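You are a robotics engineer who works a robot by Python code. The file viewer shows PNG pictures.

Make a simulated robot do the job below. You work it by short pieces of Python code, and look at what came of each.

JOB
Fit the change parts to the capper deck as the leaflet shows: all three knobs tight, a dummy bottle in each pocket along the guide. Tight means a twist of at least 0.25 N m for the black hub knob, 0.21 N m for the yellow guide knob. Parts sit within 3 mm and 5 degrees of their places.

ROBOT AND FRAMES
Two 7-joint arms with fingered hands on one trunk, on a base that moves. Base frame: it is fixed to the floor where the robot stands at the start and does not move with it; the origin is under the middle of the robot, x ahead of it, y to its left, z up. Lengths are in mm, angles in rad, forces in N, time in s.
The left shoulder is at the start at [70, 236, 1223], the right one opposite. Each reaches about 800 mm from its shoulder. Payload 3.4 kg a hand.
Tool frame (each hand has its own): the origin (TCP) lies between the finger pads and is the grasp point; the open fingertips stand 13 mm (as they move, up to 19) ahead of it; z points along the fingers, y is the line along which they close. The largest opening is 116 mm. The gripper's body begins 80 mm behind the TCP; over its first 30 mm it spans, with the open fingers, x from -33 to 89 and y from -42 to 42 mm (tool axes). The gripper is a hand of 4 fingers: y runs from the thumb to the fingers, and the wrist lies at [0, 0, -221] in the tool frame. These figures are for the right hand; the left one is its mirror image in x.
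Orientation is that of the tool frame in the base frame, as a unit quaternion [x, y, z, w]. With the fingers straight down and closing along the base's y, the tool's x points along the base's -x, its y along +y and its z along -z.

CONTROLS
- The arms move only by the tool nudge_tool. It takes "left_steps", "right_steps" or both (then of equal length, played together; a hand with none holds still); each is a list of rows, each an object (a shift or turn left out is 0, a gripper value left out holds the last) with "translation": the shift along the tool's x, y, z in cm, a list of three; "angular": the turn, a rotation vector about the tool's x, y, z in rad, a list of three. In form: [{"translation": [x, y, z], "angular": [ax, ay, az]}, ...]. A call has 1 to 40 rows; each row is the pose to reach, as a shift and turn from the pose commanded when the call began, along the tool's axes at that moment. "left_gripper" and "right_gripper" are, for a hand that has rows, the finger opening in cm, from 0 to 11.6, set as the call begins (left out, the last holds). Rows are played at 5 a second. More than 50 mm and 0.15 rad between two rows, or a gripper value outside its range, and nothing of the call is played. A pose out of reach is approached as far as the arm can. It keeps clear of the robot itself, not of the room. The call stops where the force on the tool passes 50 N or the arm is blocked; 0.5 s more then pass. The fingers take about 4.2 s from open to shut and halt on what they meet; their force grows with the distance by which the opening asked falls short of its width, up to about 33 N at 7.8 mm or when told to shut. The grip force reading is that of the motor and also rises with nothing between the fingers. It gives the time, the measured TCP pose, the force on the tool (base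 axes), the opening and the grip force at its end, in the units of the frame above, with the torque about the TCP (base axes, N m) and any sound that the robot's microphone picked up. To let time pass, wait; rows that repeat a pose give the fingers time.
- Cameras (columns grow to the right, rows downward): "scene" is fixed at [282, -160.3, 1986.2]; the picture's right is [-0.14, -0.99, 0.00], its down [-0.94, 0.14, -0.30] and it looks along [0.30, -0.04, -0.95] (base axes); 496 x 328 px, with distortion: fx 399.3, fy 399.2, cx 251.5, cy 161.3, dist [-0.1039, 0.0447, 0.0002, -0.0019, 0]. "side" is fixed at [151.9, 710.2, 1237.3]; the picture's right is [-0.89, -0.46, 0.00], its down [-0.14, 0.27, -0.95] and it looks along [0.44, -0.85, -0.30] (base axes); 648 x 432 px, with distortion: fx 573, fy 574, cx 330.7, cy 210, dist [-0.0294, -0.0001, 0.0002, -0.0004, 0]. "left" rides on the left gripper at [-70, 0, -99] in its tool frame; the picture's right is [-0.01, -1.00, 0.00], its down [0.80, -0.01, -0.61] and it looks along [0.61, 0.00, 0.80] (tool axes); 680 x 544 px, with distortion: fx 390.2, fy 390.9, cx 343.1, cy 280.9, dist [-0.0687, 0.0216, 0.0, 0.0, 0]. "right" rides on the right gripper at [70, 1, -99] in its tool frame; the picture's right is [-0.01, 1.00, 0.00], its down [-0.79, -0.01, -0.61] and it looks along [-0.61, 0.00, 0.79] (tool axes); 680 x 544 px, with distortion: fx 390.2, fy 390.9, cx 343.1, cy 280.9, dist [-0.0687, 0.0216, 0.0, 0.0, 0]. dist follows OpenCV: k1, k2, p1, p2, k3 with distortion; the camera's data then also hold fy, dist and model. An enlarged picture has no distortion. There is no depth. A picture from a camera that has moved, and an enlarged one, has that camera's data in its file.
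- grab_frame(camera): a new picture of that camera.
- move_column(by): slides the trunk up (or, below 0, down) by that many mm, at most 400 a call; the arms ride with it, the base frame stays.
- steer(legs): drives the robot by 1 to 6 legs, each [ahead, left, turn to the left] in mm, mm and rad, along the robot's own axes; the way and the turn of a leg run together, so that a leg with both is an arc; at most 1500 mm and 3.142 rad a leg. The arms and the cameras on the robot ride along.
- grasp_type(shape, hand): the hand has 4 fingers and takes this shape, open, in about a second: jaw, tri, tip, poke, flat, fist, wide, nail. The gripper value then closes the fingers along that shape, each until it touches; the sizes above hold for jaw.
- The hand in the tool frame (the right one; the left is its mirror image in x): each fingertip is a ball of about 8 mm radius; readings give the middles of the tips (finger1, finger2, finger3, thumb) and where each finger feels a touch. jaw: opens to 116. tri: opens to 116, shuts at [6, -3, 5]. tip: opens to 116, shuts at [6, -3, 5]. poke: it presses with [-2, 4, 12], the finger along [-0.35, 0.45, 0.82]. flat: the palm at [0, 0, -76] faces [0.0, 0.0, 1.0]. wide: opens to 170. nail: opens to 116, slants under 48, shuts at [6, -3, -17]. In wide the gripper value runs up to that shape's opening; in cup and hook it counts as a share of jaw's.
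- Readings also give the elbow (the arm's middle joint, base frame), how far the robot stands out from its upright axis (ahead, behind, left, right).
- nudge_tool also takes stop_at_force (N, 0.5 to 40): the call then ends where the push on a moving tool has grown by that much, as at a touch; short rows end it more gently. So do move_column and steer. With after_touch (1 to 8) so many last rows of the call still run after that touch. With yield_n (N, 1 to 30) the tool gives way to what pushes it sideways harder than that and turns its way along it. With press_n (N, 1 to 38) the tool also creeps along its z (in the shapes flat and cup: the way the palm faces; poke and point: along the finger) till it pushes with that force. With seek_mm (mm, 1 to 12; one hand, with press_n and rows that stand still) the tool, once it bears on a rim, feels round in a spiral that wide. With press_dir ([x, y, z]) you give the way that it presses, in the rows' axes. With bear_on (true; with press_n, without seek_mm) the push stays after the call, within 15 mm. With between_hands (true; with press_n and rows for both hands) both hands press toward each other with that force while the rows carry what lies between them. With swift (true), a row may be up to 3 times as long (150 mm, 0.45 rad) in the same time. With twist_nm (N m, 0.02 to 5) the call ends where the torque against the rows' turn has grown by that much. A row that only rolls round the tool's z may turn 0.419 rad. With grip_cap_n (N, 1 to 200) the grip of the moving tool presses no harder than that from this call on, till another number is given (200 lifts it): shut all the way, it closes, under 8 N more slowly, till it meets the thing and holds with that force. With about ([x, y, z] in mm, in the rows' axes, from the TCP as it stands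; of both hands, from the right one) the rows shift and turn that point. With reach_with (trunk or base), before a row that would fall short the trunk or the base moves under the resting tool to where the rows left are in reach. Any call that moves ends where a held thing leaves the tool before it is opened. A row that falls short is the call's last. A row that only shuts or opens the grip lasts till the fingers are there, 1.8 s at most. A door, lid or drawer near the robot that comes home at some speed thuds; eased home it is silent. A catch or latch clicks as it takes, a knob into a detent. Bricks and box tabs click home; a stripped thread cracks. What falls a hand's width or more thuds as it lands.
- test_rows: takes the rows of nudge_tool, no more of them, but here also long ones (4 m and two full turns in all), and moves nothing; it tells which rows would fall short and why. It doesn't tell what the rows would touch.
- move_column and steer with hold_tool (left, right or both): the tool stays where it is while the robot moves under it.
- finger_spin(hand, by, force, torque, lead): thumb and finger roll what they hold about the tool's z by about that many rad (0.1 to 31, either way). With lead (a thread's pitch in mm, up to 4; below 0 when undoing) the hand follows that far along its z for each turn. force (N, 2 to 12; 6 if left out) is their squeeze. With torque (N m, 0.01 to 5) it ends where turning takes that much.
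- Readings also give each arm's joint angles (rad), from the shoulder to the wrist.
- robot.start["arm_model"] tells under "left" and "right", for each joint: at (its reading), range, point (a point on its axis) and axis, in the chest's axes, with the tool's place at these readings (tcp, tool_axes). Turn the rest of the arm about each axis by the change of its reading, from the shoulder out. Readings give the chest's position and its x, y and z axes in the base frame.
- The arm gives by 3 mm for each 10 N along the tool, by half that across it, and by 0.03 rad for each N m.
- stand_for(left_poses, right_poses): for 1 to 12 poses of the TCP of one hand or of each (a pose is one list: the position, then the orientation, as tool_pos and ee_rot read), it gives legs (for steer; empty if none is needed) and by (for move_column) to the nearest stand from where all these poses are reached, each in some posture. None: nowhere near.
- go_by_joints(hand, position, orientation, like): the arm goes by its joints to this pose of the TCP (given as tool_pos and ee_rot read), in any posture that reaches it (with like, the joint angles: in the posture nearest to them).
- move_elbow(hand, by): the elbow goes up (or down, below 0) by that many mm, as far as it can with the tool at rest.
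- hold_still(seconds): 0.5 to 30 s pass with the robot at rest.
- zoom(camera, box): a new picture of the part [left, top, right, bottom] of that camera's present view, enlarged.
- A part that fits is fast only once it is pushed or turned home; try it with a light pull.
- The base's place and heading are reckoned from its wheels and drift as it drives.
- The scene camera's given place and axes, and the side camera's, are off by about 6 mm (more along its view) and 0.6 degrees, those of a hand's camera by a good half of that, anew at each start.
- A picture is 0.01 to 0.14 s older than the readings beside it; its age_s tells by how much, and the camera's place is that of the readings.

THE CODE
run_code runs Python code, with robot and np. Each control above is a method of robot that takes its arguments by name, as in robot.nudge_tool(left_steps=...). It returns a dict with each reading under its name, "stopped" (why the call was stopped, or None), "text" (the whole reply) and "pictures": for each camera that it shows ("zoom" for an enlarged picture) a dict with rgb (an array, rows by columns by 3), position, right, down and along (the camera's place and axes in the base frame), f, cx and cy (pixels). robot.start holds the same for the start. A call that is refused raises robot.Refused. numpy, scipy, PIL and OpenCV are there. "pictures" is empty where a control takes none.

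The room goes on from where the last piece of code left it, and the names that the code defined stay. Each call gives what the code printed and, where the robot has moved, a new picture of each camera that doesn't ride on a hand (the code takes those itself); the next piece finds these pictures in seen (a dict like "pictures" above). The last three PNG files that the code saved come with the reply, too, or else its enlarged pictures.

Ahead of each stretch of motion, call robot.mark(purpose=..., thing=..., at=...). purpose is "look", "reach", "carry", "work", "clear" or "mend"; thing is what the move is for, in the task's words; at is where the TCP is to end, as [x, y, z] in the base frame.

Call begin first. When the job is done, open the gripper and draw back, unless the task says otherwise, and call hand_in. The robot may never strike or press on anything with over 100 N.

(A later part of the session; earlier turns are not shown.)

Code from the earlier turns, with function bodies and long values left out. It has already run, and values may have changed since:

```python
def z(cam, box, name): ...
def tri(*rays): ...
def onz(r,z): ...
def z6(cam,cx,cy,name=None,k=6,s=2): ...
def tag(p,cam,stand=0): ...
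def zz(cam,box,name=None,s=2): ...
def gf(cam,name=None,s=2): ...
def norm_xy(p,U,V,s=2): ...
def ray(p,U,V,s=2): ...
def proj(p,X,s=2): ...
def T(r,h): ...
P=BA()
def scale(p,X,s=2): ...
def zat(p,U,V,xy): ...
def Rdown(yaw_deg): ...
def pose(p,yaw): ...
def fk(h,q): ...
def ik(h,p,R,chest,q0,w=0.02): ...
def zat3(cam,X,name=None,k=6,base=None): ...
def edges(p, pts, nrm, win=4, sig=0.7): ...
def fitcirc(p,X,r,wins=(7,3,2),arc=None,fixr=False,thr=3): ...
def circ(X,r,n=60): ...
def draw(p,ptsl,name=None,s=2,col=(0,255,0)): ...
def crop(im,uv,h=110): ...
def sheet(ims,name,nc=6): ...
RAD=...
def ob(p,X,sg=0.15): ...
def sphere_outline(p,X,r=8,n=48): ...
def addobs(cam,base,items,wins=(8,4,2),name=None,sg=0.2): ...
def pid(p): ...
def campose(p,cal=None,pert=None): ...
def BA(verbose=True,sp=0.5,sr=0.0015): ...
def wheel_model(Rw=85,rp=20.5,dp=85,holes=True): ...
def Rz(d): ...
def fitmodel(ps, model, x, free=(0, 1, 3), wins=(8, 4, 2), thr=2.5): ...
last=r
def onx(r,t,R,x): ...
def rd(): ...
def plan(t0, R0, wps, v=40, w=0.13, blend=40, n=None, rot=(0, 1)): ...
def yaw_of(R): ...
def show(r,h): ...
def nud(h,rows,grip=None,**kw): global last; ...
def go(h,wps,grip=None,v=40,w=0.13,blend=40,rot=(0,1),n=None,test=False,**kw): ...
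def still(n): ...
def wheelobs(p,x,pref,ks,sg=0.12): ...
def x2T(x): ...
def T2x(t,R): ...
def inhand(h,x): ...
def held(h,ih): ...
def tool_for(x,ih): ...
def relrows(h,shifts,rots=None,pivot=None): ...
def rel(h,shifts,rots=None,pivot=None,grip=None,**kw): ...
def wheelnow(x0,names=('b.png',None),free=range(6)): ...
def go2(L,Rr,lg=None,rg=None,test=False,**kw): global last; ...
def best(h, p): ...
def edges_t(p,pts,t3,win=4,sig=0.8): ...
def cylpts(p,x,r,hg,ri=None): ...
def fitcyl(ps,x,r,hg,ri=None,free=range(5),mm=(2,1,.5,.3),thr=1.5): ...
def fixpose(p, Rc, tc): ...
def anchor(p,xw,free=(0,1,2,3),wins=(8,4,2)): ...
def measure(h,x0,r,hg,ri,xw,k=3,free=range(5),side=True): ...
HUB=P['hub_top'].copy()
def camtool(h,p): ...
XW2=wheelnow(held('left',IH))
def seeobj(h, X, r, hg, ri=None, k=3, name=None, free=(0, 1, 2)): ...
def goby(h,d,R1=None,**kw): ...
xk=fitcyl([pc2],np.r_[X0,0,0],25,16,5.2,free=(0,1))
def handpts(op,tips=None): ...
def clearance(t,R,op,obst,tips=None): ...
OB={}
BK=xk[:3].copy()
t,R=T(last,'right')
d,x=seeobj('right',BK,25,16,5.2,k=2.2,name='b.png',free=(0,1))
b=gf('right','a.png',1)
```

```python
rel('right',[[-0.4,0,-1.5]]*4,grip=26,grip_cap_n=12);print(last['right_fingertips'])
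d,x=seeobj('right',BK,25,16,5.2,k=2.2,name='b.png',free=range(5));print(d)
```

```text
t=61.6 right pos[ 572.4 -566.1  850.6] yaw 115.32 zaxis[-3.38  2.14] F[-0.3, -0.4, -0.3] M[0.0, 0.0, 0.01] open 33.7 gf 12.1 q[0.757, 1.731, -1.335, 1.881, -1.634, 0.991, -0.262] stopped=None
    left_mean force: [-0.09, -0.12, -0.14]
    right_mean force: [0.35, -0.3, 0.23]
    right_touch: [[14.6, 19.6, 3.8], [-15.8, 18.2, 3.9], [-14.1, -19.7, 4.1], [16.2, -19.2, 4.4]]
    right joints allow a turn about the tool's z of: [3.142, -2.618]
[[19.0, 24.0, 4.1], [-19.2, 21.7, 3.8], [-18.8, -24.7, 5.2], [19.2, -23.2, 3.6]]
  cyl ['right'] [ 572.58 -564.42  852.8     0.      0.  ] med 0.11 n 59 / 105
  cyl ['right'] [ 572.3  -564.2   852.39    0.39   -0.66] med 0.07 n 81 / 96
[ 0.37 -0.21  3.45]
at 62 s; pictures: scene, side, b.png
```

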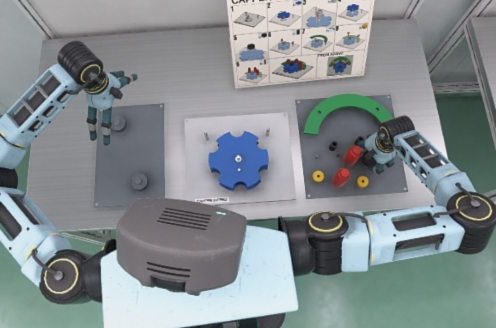

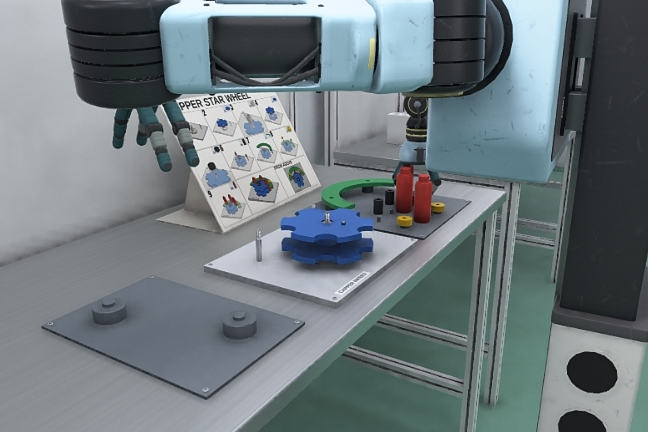

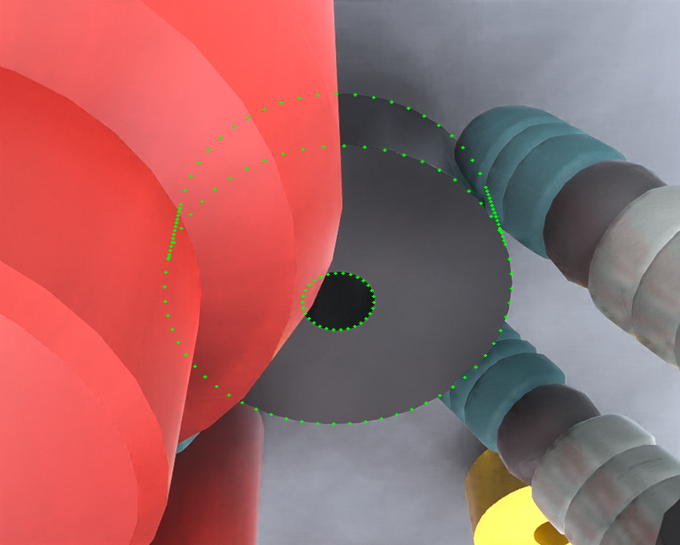

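```python
XW2=wheelnow(XW2,(None,None))
robot.mark(purpose='carry',thing='black hub knob',at=[HUB[0],HUB[1],938])
t,R=T(last,'right');Gt=np.r_[HUB[:2],945]
lift=[{'translation':list(R.T@[0,0,z]/10),'angular':[0,0,0]} for z in(5,17,35,55,75,95)]
rest=plan(t+[0,0,95],R,[[t[0],t[1],985],[615,-420,985],Gt+[0,0,30],(Gt,Rdown(270))],v=36,w=0.145,blend=[25,60,25],rot=(0.05,0.97))
for r_ in rest: r_['translation']=list(np.array(r_['translation'])+R.T@[0,0,9.5])
rows=lift+rest[1:]
tx=robot.test_rows(right_steps=rows)['text'];print(len(rows),tx);assert tx.startswith('every')
nud('right',rows)
xs,pp=measure('right',np.r_[HUB[:2],948,0,0],25,16,5.2,XW2,k=2.4);print(HUB)
```

```text
wheel [ 612.18 -174.61  895.87  175.49    0.03    0.03] (0.18, 479) hub [ 611.72 -174.57  914.36]
28 every row is in reach
right fingertips at the last pose, as now bent (base frame): [[637.0, -155.0, 939.0], [635.0, -193.0, 939.0], [589.0, -193.0, 939.0], [590.0, -155.0, 939.0]]
t=68.0 right pos[ 613.8 -173.2  942.1] yaw -90.00 zaxis[-1.41 -4.24] F[-0.1, -0.4, -0.2] M[0.01, -0.02, 0.01] open 33.0 gf 11.6 q[1.091, 0.696, -1.297, 2.166, -1.901, 1.737, -1.752] stopped=None
    right_touch: [[14.7, 20.6, 3.9], [-14.9, 18.5, 4.1], [-14.5, -19.8, 4.1], [15.6, -19.4, 4.5]]
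    right joints allow a turn about the tool's z of: [4.887, -1.222]
  anchor [-0.35 -0.11  0.19 -0.12  0.    0.  ] (0.23, 143)
  cyl ['right'] [ 612.86 -171.66  948.      0.      0.  ] med 0.33 n 31 / 135
  cyl ['right', 'side'] [ 612.64 -172.75  945.98   -0.43    0.41] med 0.07 n 182 / 231
[ 611.72 -174.57  914.36]
at 68 s; pictures: scene, side, a.png, b.png, c.png
```

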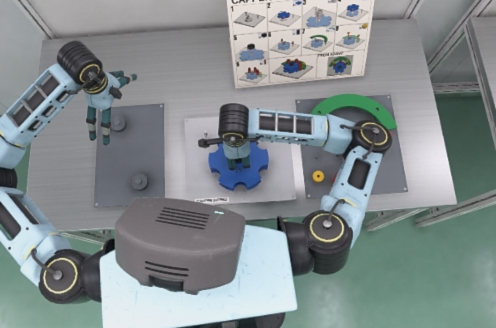

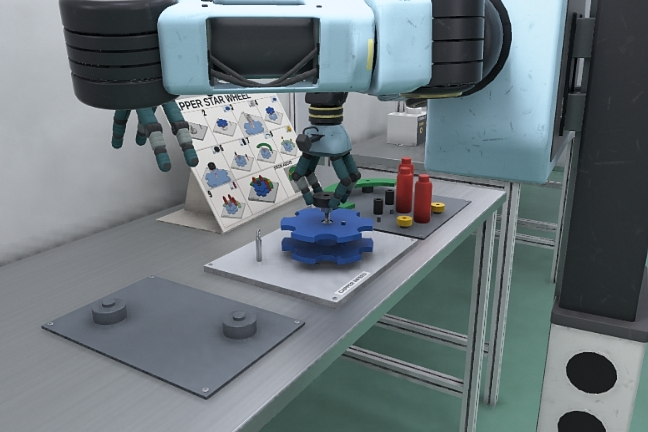

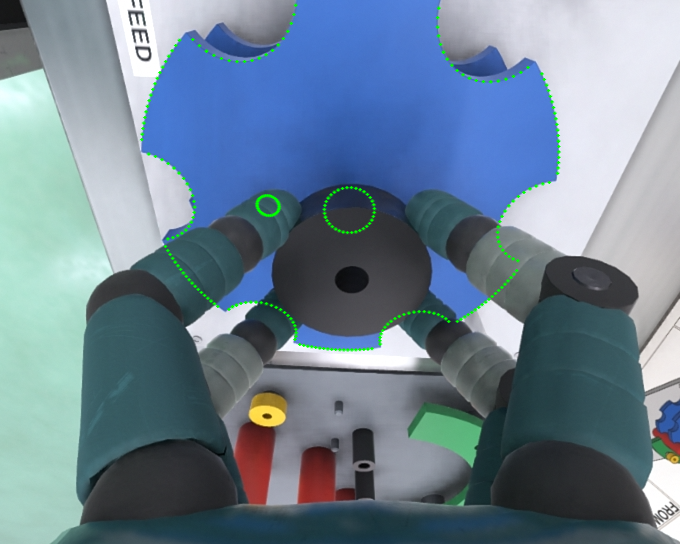

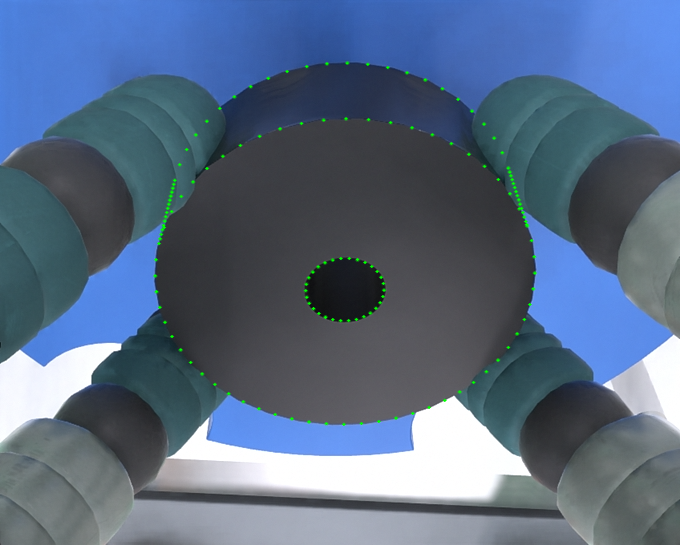

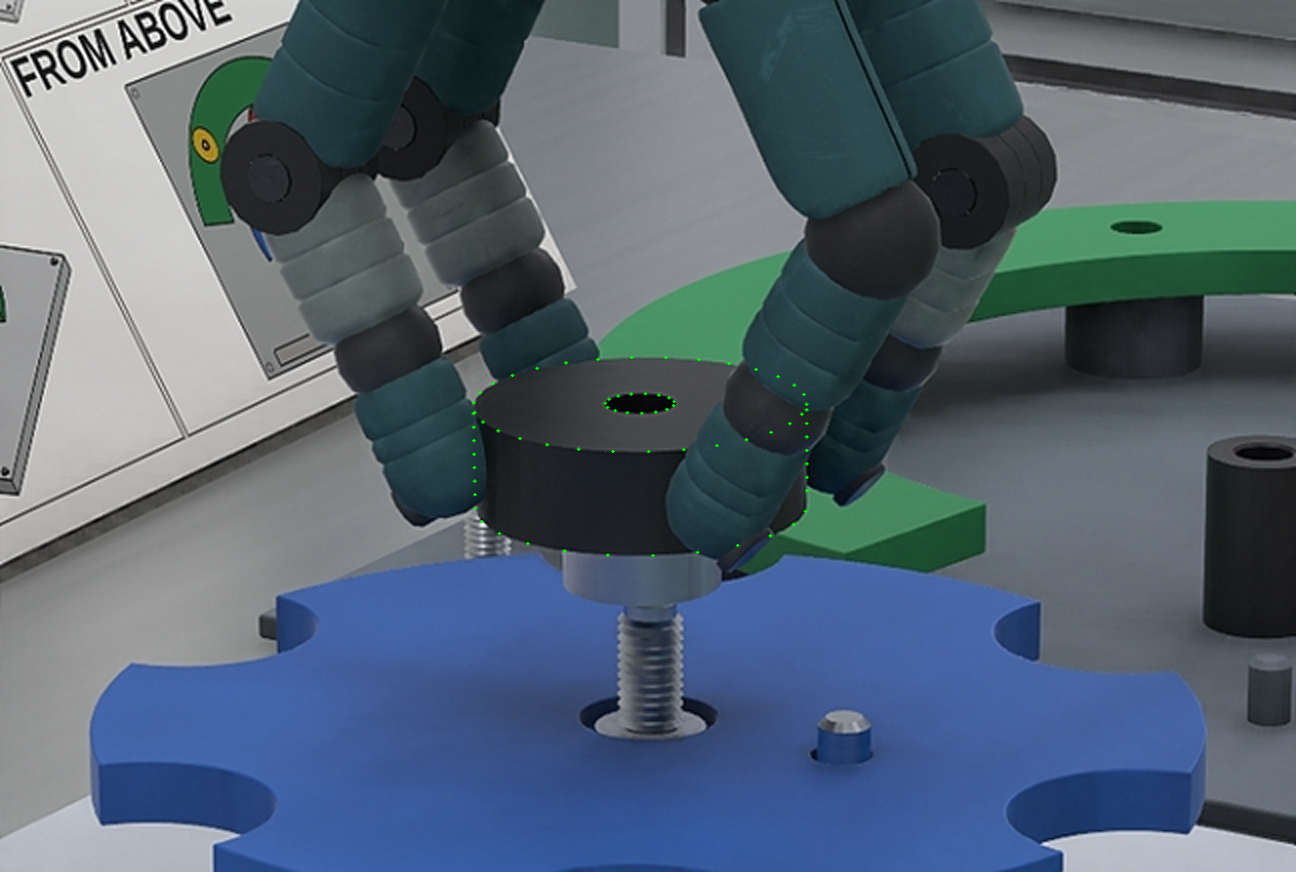

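```python
d=HUB[:2]-xs[:2]
zs=[0.7,1.8]+list(np.arange(3,18,1.2))
rel('right',[[d[0],d[1],-z] for z in zs],[0.3,-0.2,0],pivot=xs[:3],stop_at_force=3)
xs,pp=measure('right',np.r_[HUB[:2],last['right_tool_pos'][2]+3.5,0,0],25,16,5.2,XW2,k=2.4);print(HUB)
```

```text
t=71.7 right pos[ 612.8 -174.6  926.1] yaw -90.16 zaxis[1.42 1.41] F[1.0, -0.7, -1.4] M[-0.03, -0.01, 0.02] open 33.0 gf 12.3 q[1.065, 0.71, -1.323, 2.164, -1.946, 1.698, -1.765] stopped=stopped in row 15 (right hand): the force on the tool changed by as much as was asked; the commanded pose now lies on the row's line, as far along as the tool got
    right_touch: [[15.2, 19.4, 4.3], [-15.4, 18.3, 3.7], [-15.2, -20.6, 3.9], [16.5, -19.1, 4.4]]
    right joints allow a turn about the tool's z of: [4.887, -1.222]
    stopped in row 15 (right hand): the force on the tool changed by as much as was asked; the commanded pose now lies on the row's line, as far along as the tool got
  anchor [-0.17  1.43 -0.97 -0.09  0.    0.  ] (0.23, 150)
  cyl ['right'] [ 611.81 -174.96  929.6     0.      0.  ] med 0.13 n 82 / 139
  cyl ['right', 'side'] [ 611.82 -174.81  929.83   -0.06   -0.01] med 0.07 n 188 / 238
[ 611.72 -174.57  914.36]
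at 72 s; pictures: scene, side, a.png, b.png, c.png
```

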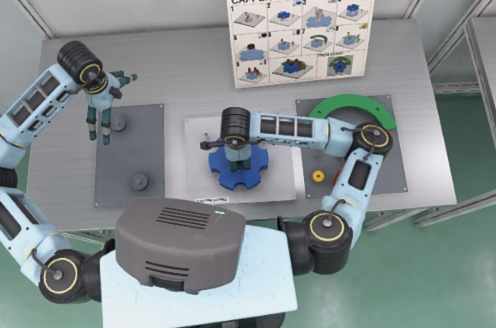

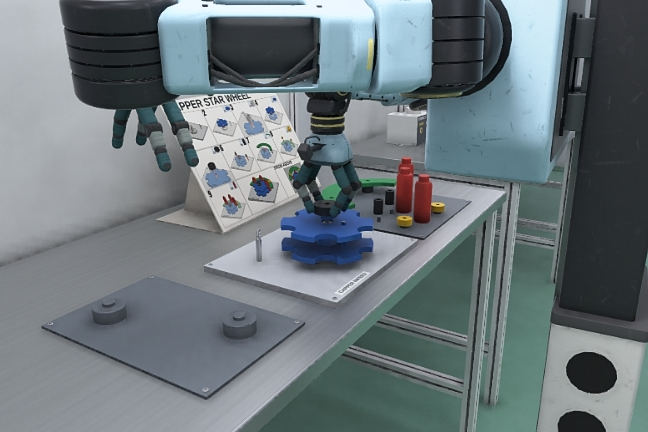

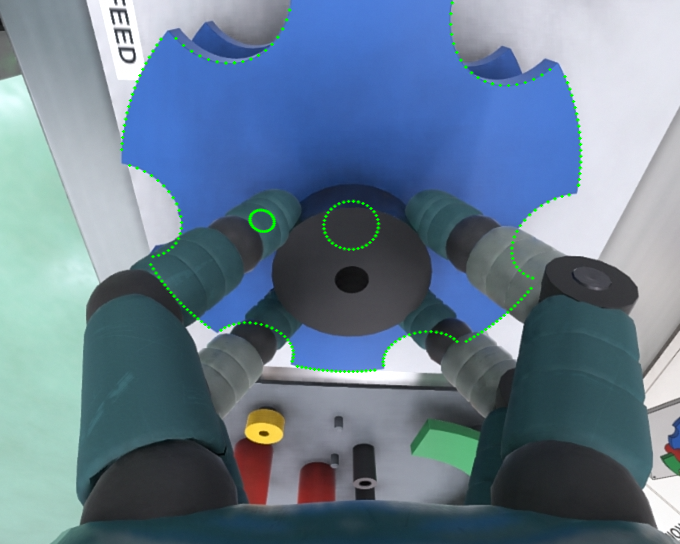

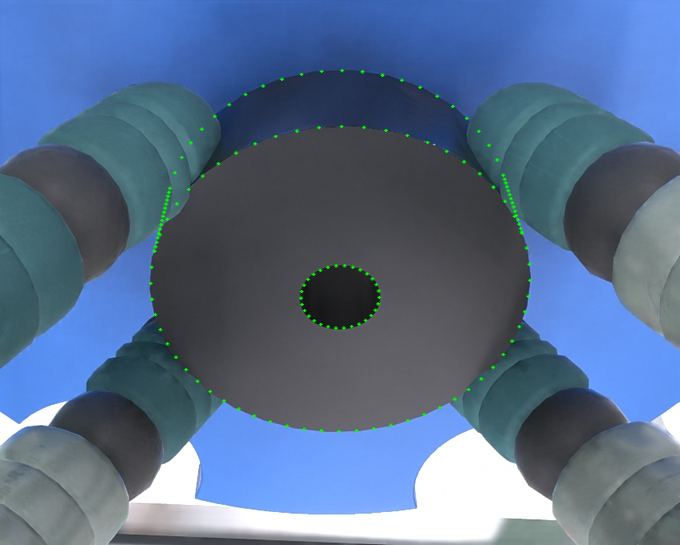

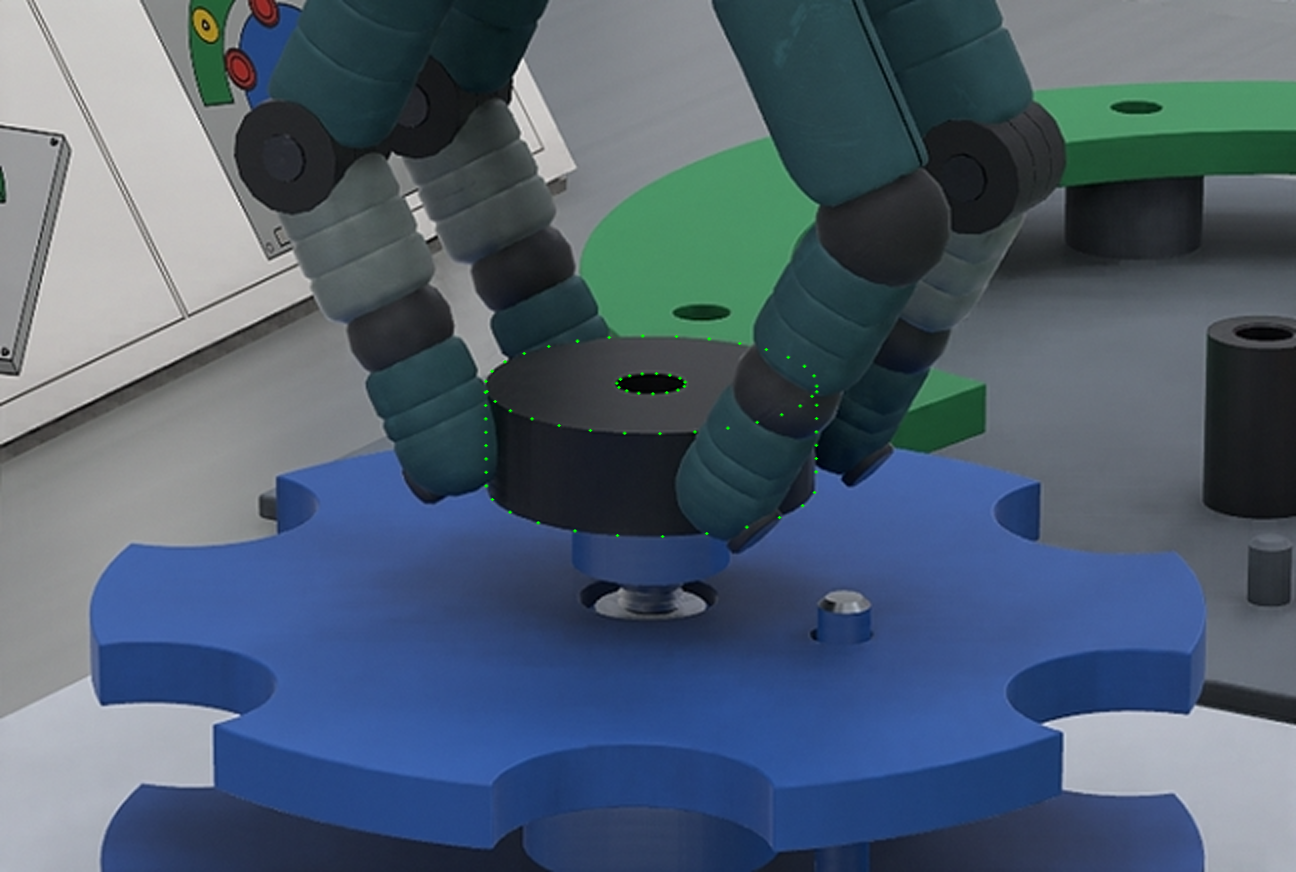

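```python
def rollrows(a,step=0.4,dz=0,pre=0):
    n=int(np.ceil(abs(a)/step))+1
    vel=np.ones(n);vel[0]=vel[-1]=0.5;s=np.cumsum(vel)/vel.sum()
    return still(pre)+[{'translation':[0,0,dz*k/10],'angular':[0,0,float(a*k)]} for k in s]
def knobz(X,r,hg,ri,name=None):
    ps=zat3('side',np.array(X[:3])-[0,0,hg/2]);x=fitcyl([ps],np.r_[X[:3],0,0],r,hg,ri,free=(2,),mm=(2,1,.5,.3))
    if name: draw(ps,[cylpts(ps,x,r,hg,ri)[0][::3]],name)
    return x[:3]
robot.mark(purpose='work',thing='black hub knob',at=[HUB[0],HUB[1],920])
nud('right',rollrows(4.45,0.35),press_n=4,twist_nm=0.25)
KB=knobz(np.r_[HUB[:2],929],25,16,5.2,'a.png')
```

```text
t=75.2 right pos[ 612.6 -174.   925.1] yaw 14.95 zaxis[ 8.2  -0.94] F[0.9, 1.8, 1.5] M[0.0, -0.02, 0.04] open 33.5 gf 12.0 q[0.593, 0.511, -0.866, 2.166, -2.269, 2.033, 2.475] stopped=None
    right_touch: [[15.4, 19.1, 3.9], [-15.3, 17.6, 4.2], [-15.3, -19.2, 3.6], [15.2, -18.8, 4.3]]
    right joints allow a turn about the tool's z of: [0.524, -5.76]
  cyl ['side'] [ 611.72 -174.57  928.85    0.      0.  ] med 0.07 n 72 / 95
at 75 s; pictures: scene, side, a.png
```

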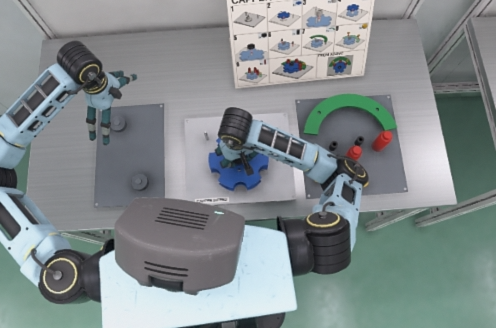

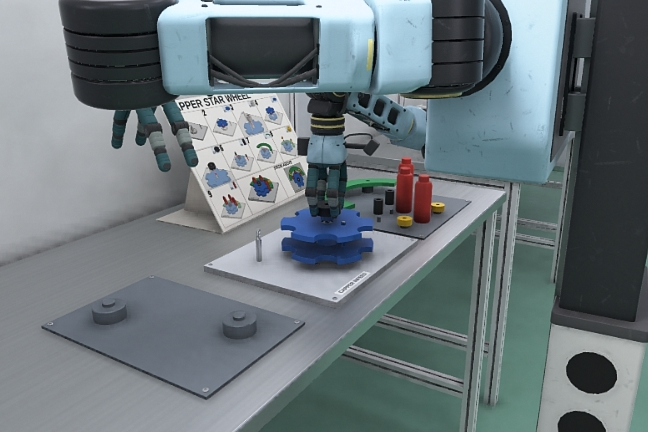

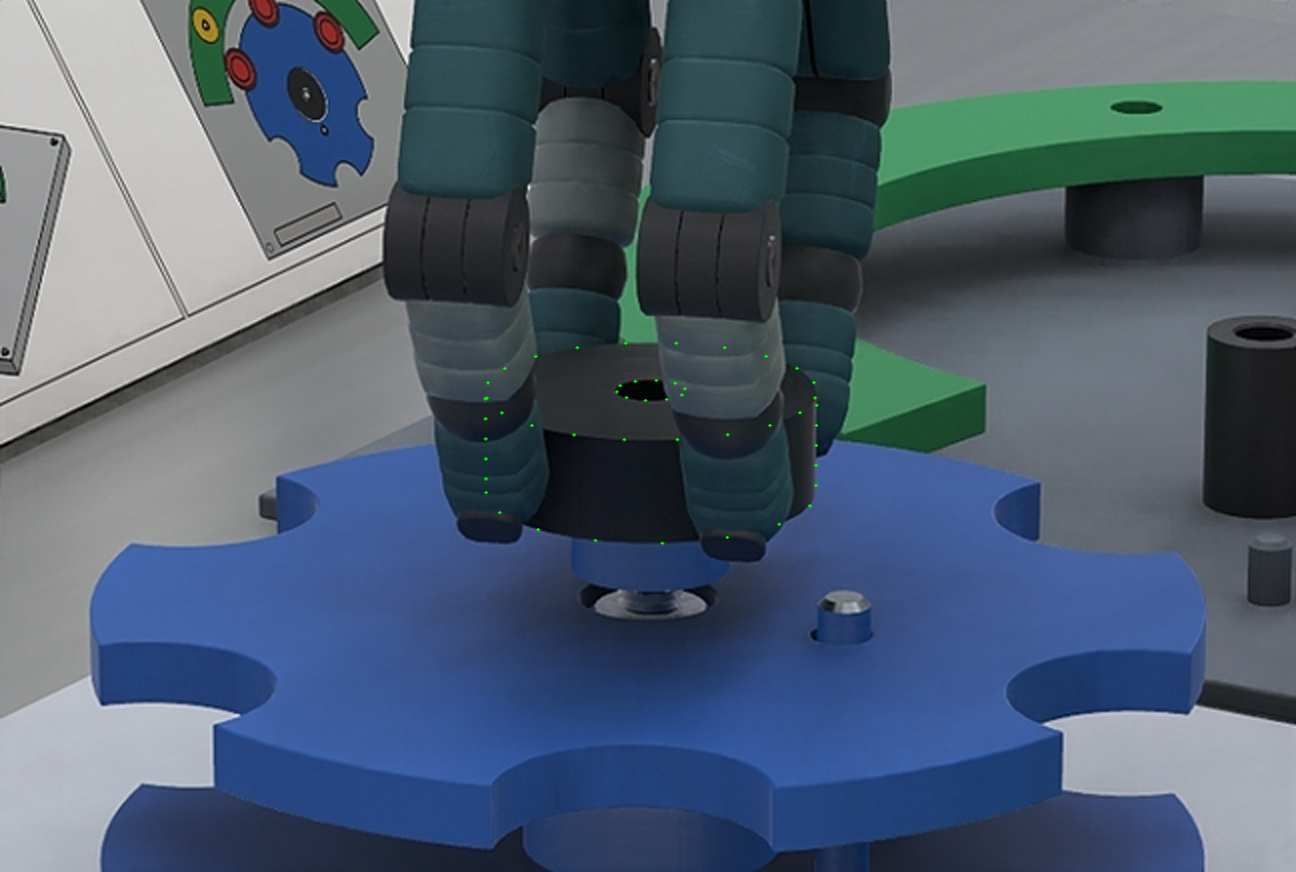

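```python
print(last['right_elbow'])
nud('right',rollrows(-5.1,0.41,pre=1),grip=47);print(last['right_elbow'])
nud('right',rollrows(4.7,0.40,dz=1.12,pre=1),grip=24,grip_cap_n=15,twist_nm=0.25);print(last['right_elbow'])
KB=knobz(KB-[0,0,1.1],25,16,5.2,'a.png')
```

```text
[479.2, -421.1, 1027.5]
t=79.5 right pos[ 611.7 -174.2  924.5] yaw -52.87 zaxis[1.78 3.58] F[-0.2, -1.1, -0.1] M[0.01, 0.0, 0.03] open 46.7 gf 0.1 q[1.293, 0.735, -1.557, 2.162, -1.843, 1.538, -2.363] stopped=None
    right joints allow a turn about the tool's z of: [5.585, -0.698]
[536.5, -469.2, 1162.8]
t=83.8 right pos[ 611.9 -175.7  920.4] yaw 38.07 zaxis[3.78 1.3 ] F[-0.5, 0.0, 0.0] M[0.04, 0.02, 0.05] open 31.6 gf 14.8 q[0.939, 0.682, -1.213, 2.159, -2.014, 1.77, 2.244] stopped=None
    right_touch: [[15.9, 18.6, 4.5], [-15.4, 17.8, 4.7], [-16.1, -19.0, 5.5], [16.1, -18.6, 3.6]]
    right joints allow a turn about the tool's z of: [0.873, -5.236]
[513.3, -460.0, 1097.2]
  cyl ['side'] [ 611.72 -174.57  927.71    0.      0.  ] med 0.0 n 79 / 89
at 84 s; pictures: scene, side, a.png
```

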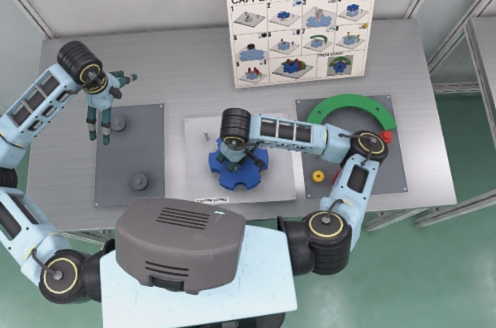

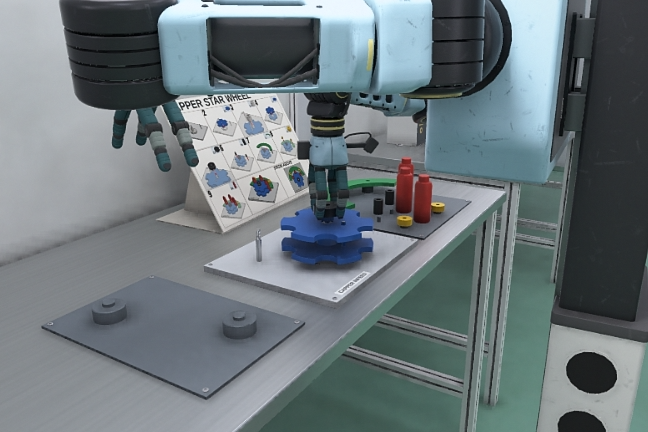

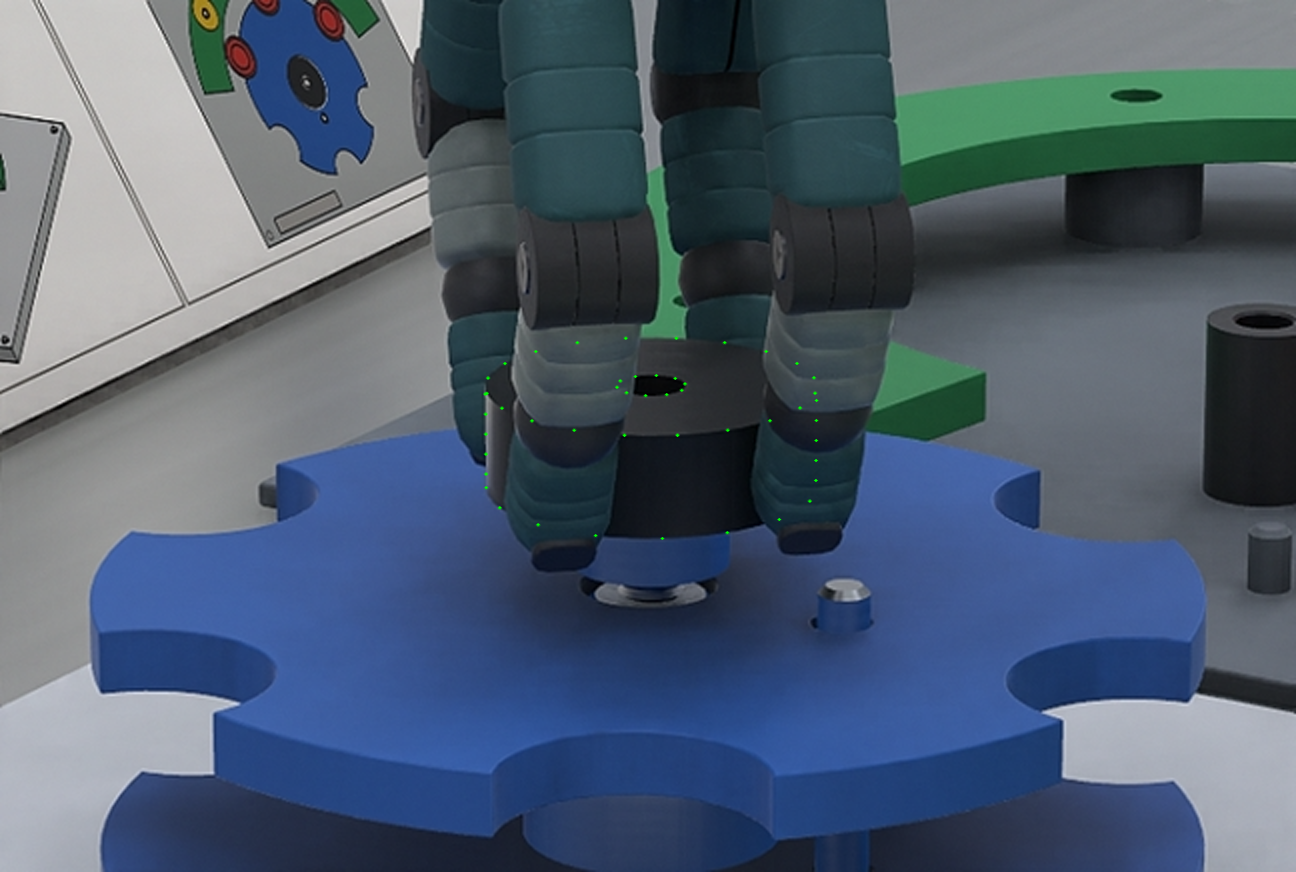

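```python
for i in range(3):
    nud('right',rollrows(-4.7,0.41,pre=1,dz=-2 if i==0 else 0),grip=47)
    nud('right',rollrows(4.7,0.40,dz=1.12,pre=1),grip=24,grip_cap_n=15,twist_nm=0.2)
    KB=knobz(KB-[0,0,1.1],25,16,5.2,'a.png')
    if last['stopped']: break
```

```text
t=87.9 right pos[ 613.1 -175.2  924.5] yaw -52.98 zaxis[3.57 2.69] F[-0.2, 0.5, -0.3] M[-0.04, 0.01, 0.03] open 47.3 gf 0.1 q[1.335, 0.735, -1.599, 2.162, -1.826, 1.511, -2.358] stopped=None
    right joints allow a turn about the tool's z of: [5.585, -0.698]
t=92.2 right pos[ 612.4 -175.   923.4] yaw 37.92 zaxis[-1.3   3.78] F[0.4, 1.5, -0.1] M[0.03, -0.02, 0.05] open 32.8 gf 15.1 q[0.937, 0.684, -1.206, 2.161, -2.011, 1.772, 2.243] stopped=None
    right_touch: [[16.1, 18.4, 4.9], [-16.1, 18.8, 4.1], [-16.6, -18.6, 3.3], [16.8, -19.0, 4.1]]
    right joints allow a turn about the tool's z of: [0.873, -5.236]
  cyl ['side'] [ 611.72 -174.57  926.61    0.      0.  ] med 0.07 n 77 / 89
t=96.3 right pos[ 612.3 -175.1  923.5] yaw -52.62 zaxis[-0.02  4.47] F[0.6, 0.0, -0.2] M[-0.05, 0.01, 0.0] open 47.1 gf 0.1 q[1.33, 0.735, -1.597, 2.159, -1.826, 1.511, -2.365] stopped=None
    right joints allow a turn about the tool's z of: [5.585, -0.698]
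t=100.4 right pos[ 611.7 -175.1  922.2] yaw 37.70 zaxis[0. 0.] F[0.2, -1.3, -0.8] M[0.06, 0.06, 0.06] open 33.1 gf 14.9 q[0.935, 0.681, -1.21, 2.159, -2.018, 1.773, 2.25] stopped=None
    right_touch: [[15.9, 17.5, 4.0], [-16.0, 18.1, 3.3], [-15.5, -18.6, 4.1], [17.0, -19.1, 4.3]]
    right joints allow a turn about the tool's z of: [0.873, -5.236]
  cyl ['side'] [ 611.72 -174.57  925.44    0.      0.  ] med 0.07 n 79 / 97
t=104.5 right pos[ 612.1 -174.3  923.5] yaw -52.57 zaxis[3.56 2.7 ] F[-0.3, -0.2, -0.4] M[-0.04, 0.02, -0.01] open 46.4 gf 0.1 q[1.33, 0.735, -1.599, 2.161, -1.829, 1.508, -2.363] stopped=None
    right joints allow a turn about the tool's z of: [5.585, -0.698]
t=108.6 right pos[ 612.4 -176.1  921.5] yaw 37.81 zaxis[1.89 0.65] F[-2.6, -0.5, 0.0] M[-0.01, 0.0, 0.04] open 31.8 gf 10.5 q[0.948, 0.686, -1.223, 2.161, -2.011, 1.763, 2.253] stopped=None
    right_touch: [[15.9, 17.6, 4.2], [-16.3, 18.7, 4.0], [-16.2, -18.6, 4.6], [15.8, -19.2, 3.9]]
    right joints allow a turn about the tool's z of: [0.873, -5.236]
  cyl ['side'] [ 611.72 -174.57  924.32    0.      0.  ] med 0.07 n 73 / 97
at 109 s; pictures: scene, side, a.png
```

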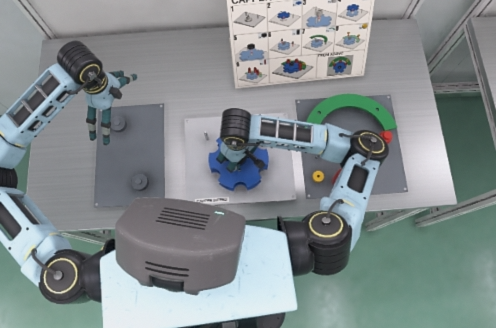

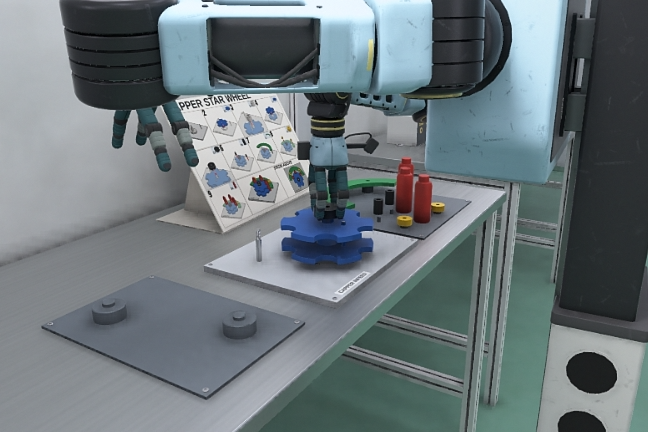

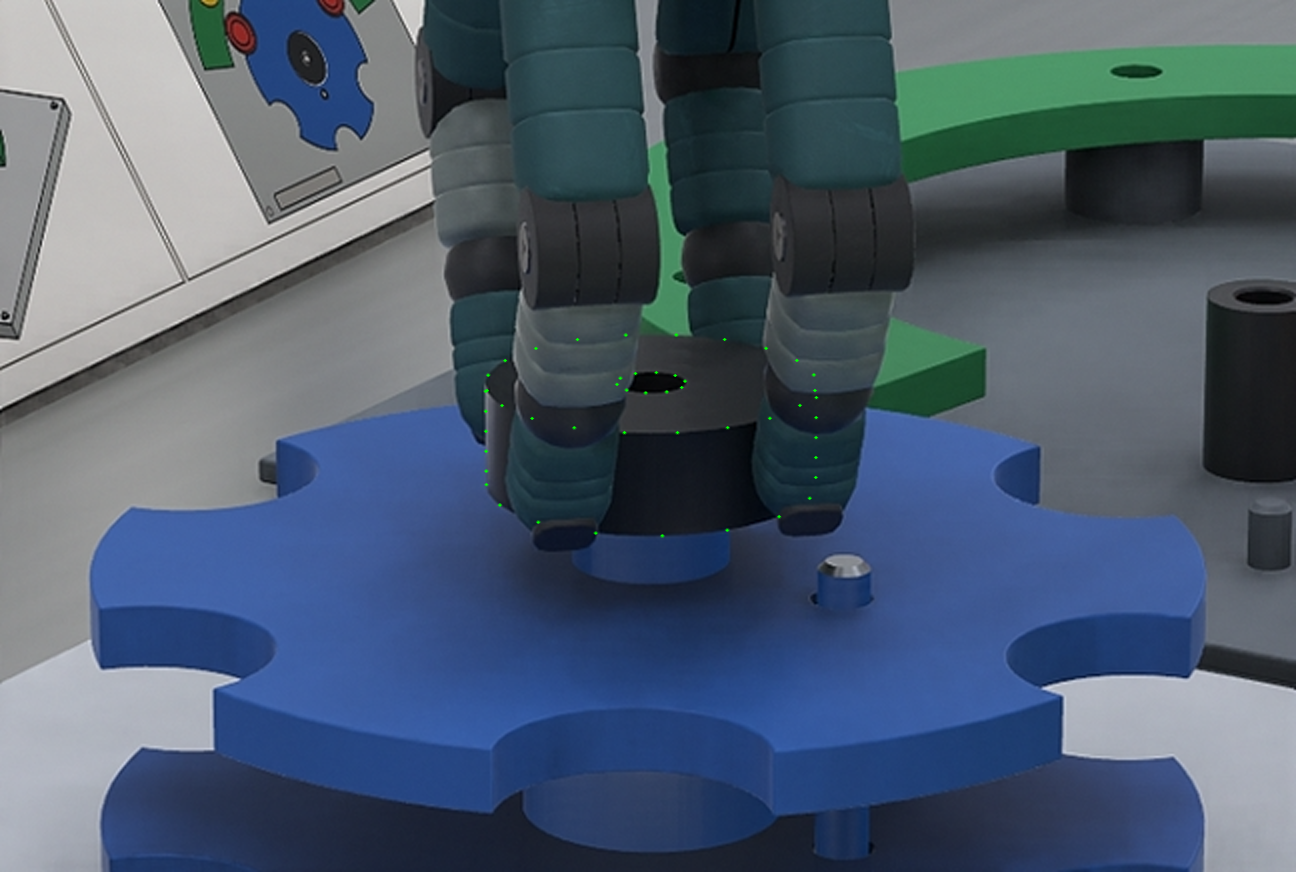

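```python
nud('right',rollrows(-3.6,0.41,pre=1),grip=47)
def angrows(angs,pitch,pre=1): return still(pre)+[{'translation':[0,0,float(a*pitch/6.283/10)],'angular':[0,0,float(a)]} for a in angs]
angs=[0.15,0.5,0.85,1.15,1.4,1.55]+list(np.arange(1.65,3.6,0.08))
nud('right',angrows(angs,1.5),grip=20,grip_cap_n=24,twist_nm=0.36)
KB=knobz(KB-[0,0,.5],25,16,5.2,'a.png')
```

```text
t=112.1 right pos[ 612.7 -176.3  921.3] yaw -116.09 zaxis[ 2.76 -0.64] F[-0.4, -0.4, -0.2] M[0.01, -0.02, 0.01] open 47.2 gf 0.0 q[1.272, 0.733, -1.546, 2.159, -1.857, 1.548, -1.265] stopped=None
    right joints allow a turn about the tool's z of: [4.538, -1.745]
t=119.7 right pos[ 613.2 -174.   920. ] yaw 58.67 zaxis[-0.22  4.47] F[-0.1, -1.1, -0.4] M[0.01, 0.0, 0.12] open 33.7 gf 23.8 q[0.983, 0.696, -1.264, 2.154, -1.993, 1.73, 1.897] stopped=stopped in row 29 (right hand): the torque grew by the amount asked; the commanded pose is now the measured one
    right_touch: [[16.1, 19.3, 3.8], [-15.1, 19.3, 4.1], [-16.5, -18.6, 3.8], [16.2, -18.8, 3.8]]
    right joints allow a turn about the tool's z of: [1.222, -4.887]
    stopped in row 29 (right hand): the torque grew by the amount asked; the commanded pose is now the measured one
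  cyl ['side'] [ 611.72 -174.57  923.59    0.      0.  ] med 0.07 n 78 / 105
at 120 s; pictures: scene, side, a.png
```

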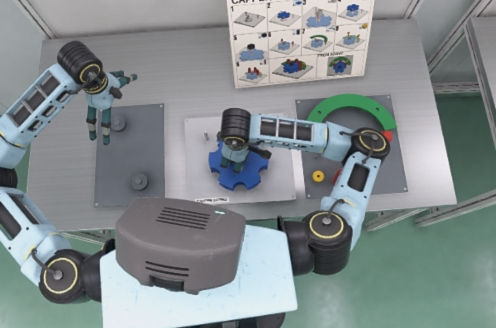

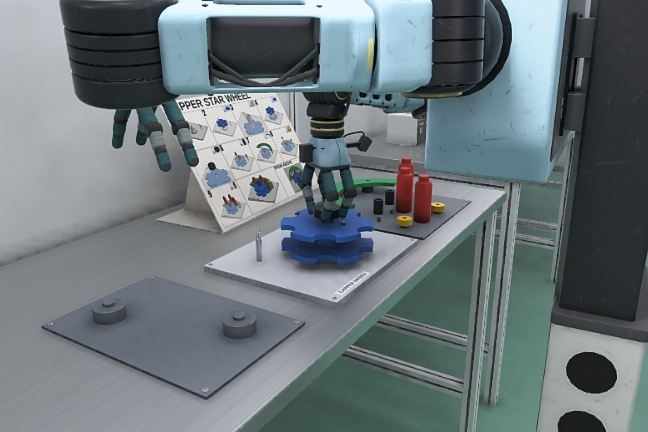

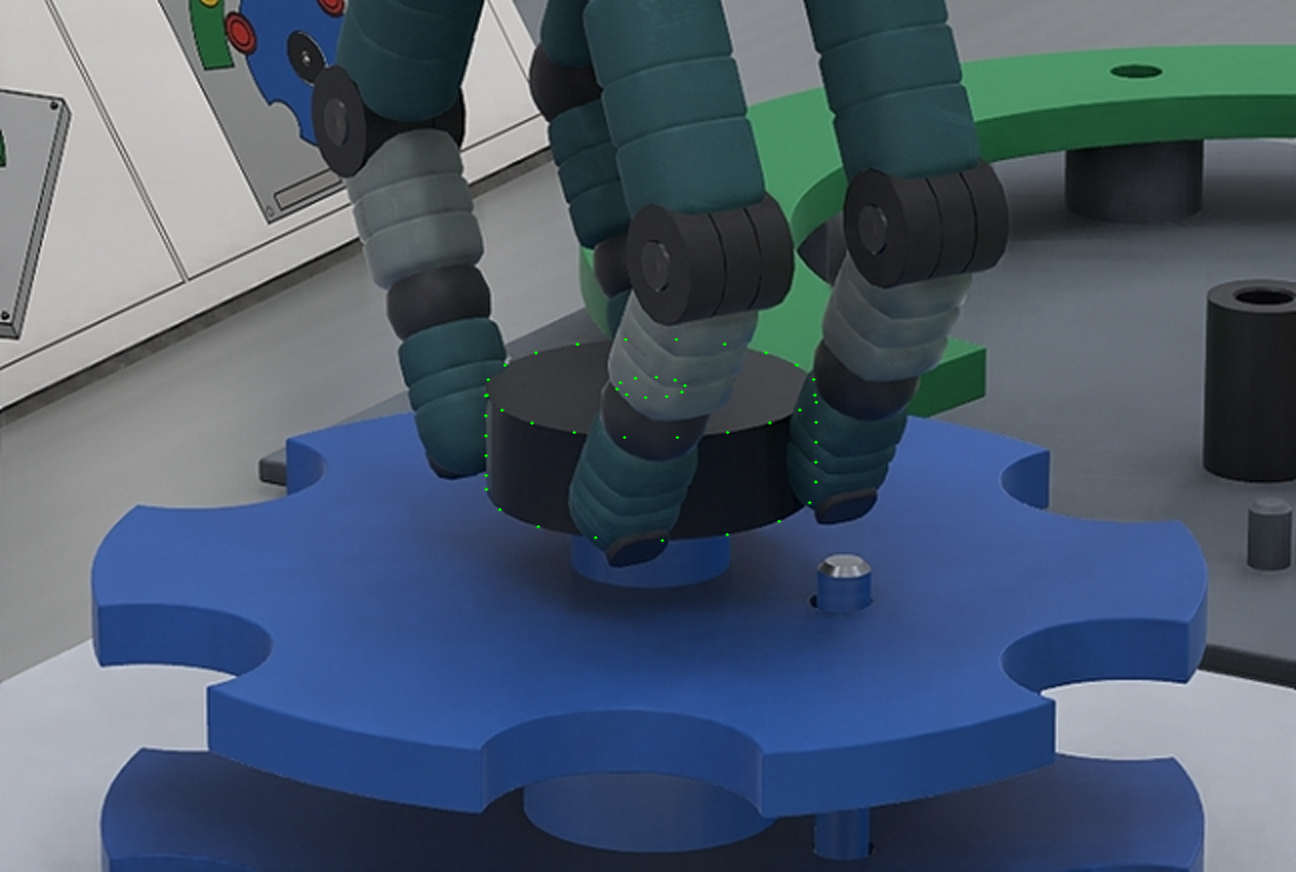

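```python
nud('right',angrows([0.025,0.05,0.05],0,pre=0),twist_nm=0.45)
```

```text
t=121.0 right pos[ 613.2 -174.   919.9] yaw 56.46 zaxis[-1.08  6.23] F[-0.3, -1.1, -0.1] M[0.03, -0.01, 0.4] open 33.6 gf 24.2 q[0.977, 0.695, -1.258, 2.154, -1.995, 1.731, 1.936] stopped=None
    right_touch: [[16.1, 18.8, 4.4], [-14.5, 19.9, 4.4], [-16.1, -18.5, 3.3], [16.0, -19.7, 3.0]]
    right joints allow a turn about the tool's z of: [1.222, -5.061]
at 121 s; pictures: scene, side
```

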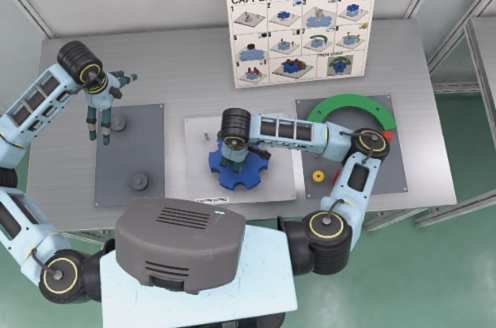

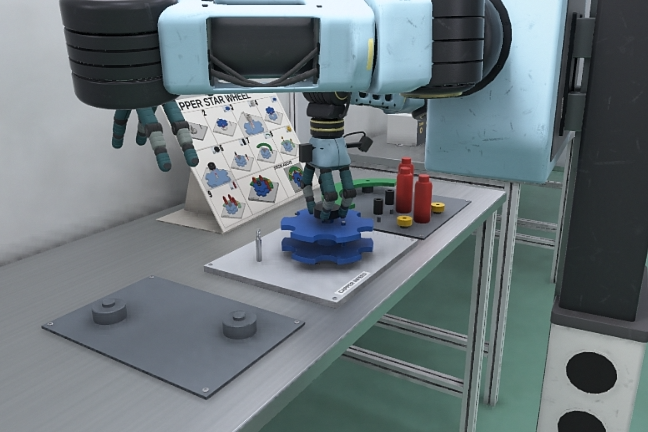

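```python
robot.mark(purpose='clear',thing='black hub knob',at=[612,-175,975])
nud('right',still(1),grip=47)
S1p=P['sl1'].copy();t,R=T(last,'right')
robot.mark(purpose='reach',thing='first black sleeve',at=list(S1p))
Rg=Rdown(70);G=S1p-Rg@[6,-3,0]
go('right',[t+[0,0,65],(G+[0,0,110],Rg)],blend=45,grip=116)
last=robot.grasp_type(shape='tri',hand='right');show(last,'right');print(last['right_fingertips'])
XW2=wheelnow(XW2,(None,None))
b=gf('right');_=draw(b,[circ(P[k],RAD[k],24) for k in ('sl1','sl2','y1','y2','gL','gR','b1','b2','b3')],'a.png')
```

```text
t=122.0 right pos[ 613.3 -173.5  920.5] yaw 55.69 zaxis[-0.1   4.47] F[-0.7, -0.5, -0.6] M[-0.04, 0.04, -0.01] open 48.4 gf 0.0 q[0.977, 0.693, -1.257, 2.154, -1.995, 1.733, 1.948] stopped=None
    left_mean force: [0.27, -0.1, -0.08]
    right_mean force: [-0.17, -0.81, -0.63]
    right joints allow a turn about the tool's z of: [1.222, -5.061]
t=124.6 right pos[ 625.  -457.8  967.8] yaw 69.64 zaxis[-3.43  4.93] F[-0.2, -0.3, 0.8] M[-0.01, -0.02, 0.01] open 115.3 gf 0.1 q[0.956, 1.595, -1.072, 2.11, -1.614, 1.463, 0.873] stopped=None
    right joints allow a turn about the tool's z of: [2.094, -3.84]
t=125.5 right pos[ 625.1 -457.7  967.8] yaw 69.64 zaxis[-3.93  2.14] F[-0.4, 0.1, 0.8] M[0.0, -0.01, 0.02] open 115.3 gf 0.1 q[0.956, 1.595, -1.072, 2.112, -1.616, 1.463, 0.874] stopped=None
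[[19.2, 65.9, 3.8], [-19.1, 66.1, 4.3], [-18.7, -66.5, 4.0], [17.9, -66.0, 5.3]]
wheel [ 612.03 -174.71  895.74  174.34    0.02    0.03] (0.22, 422) hub [ 611.72 -174.57  914.36]
at 126 s; pictures: scene, side, a.png
```

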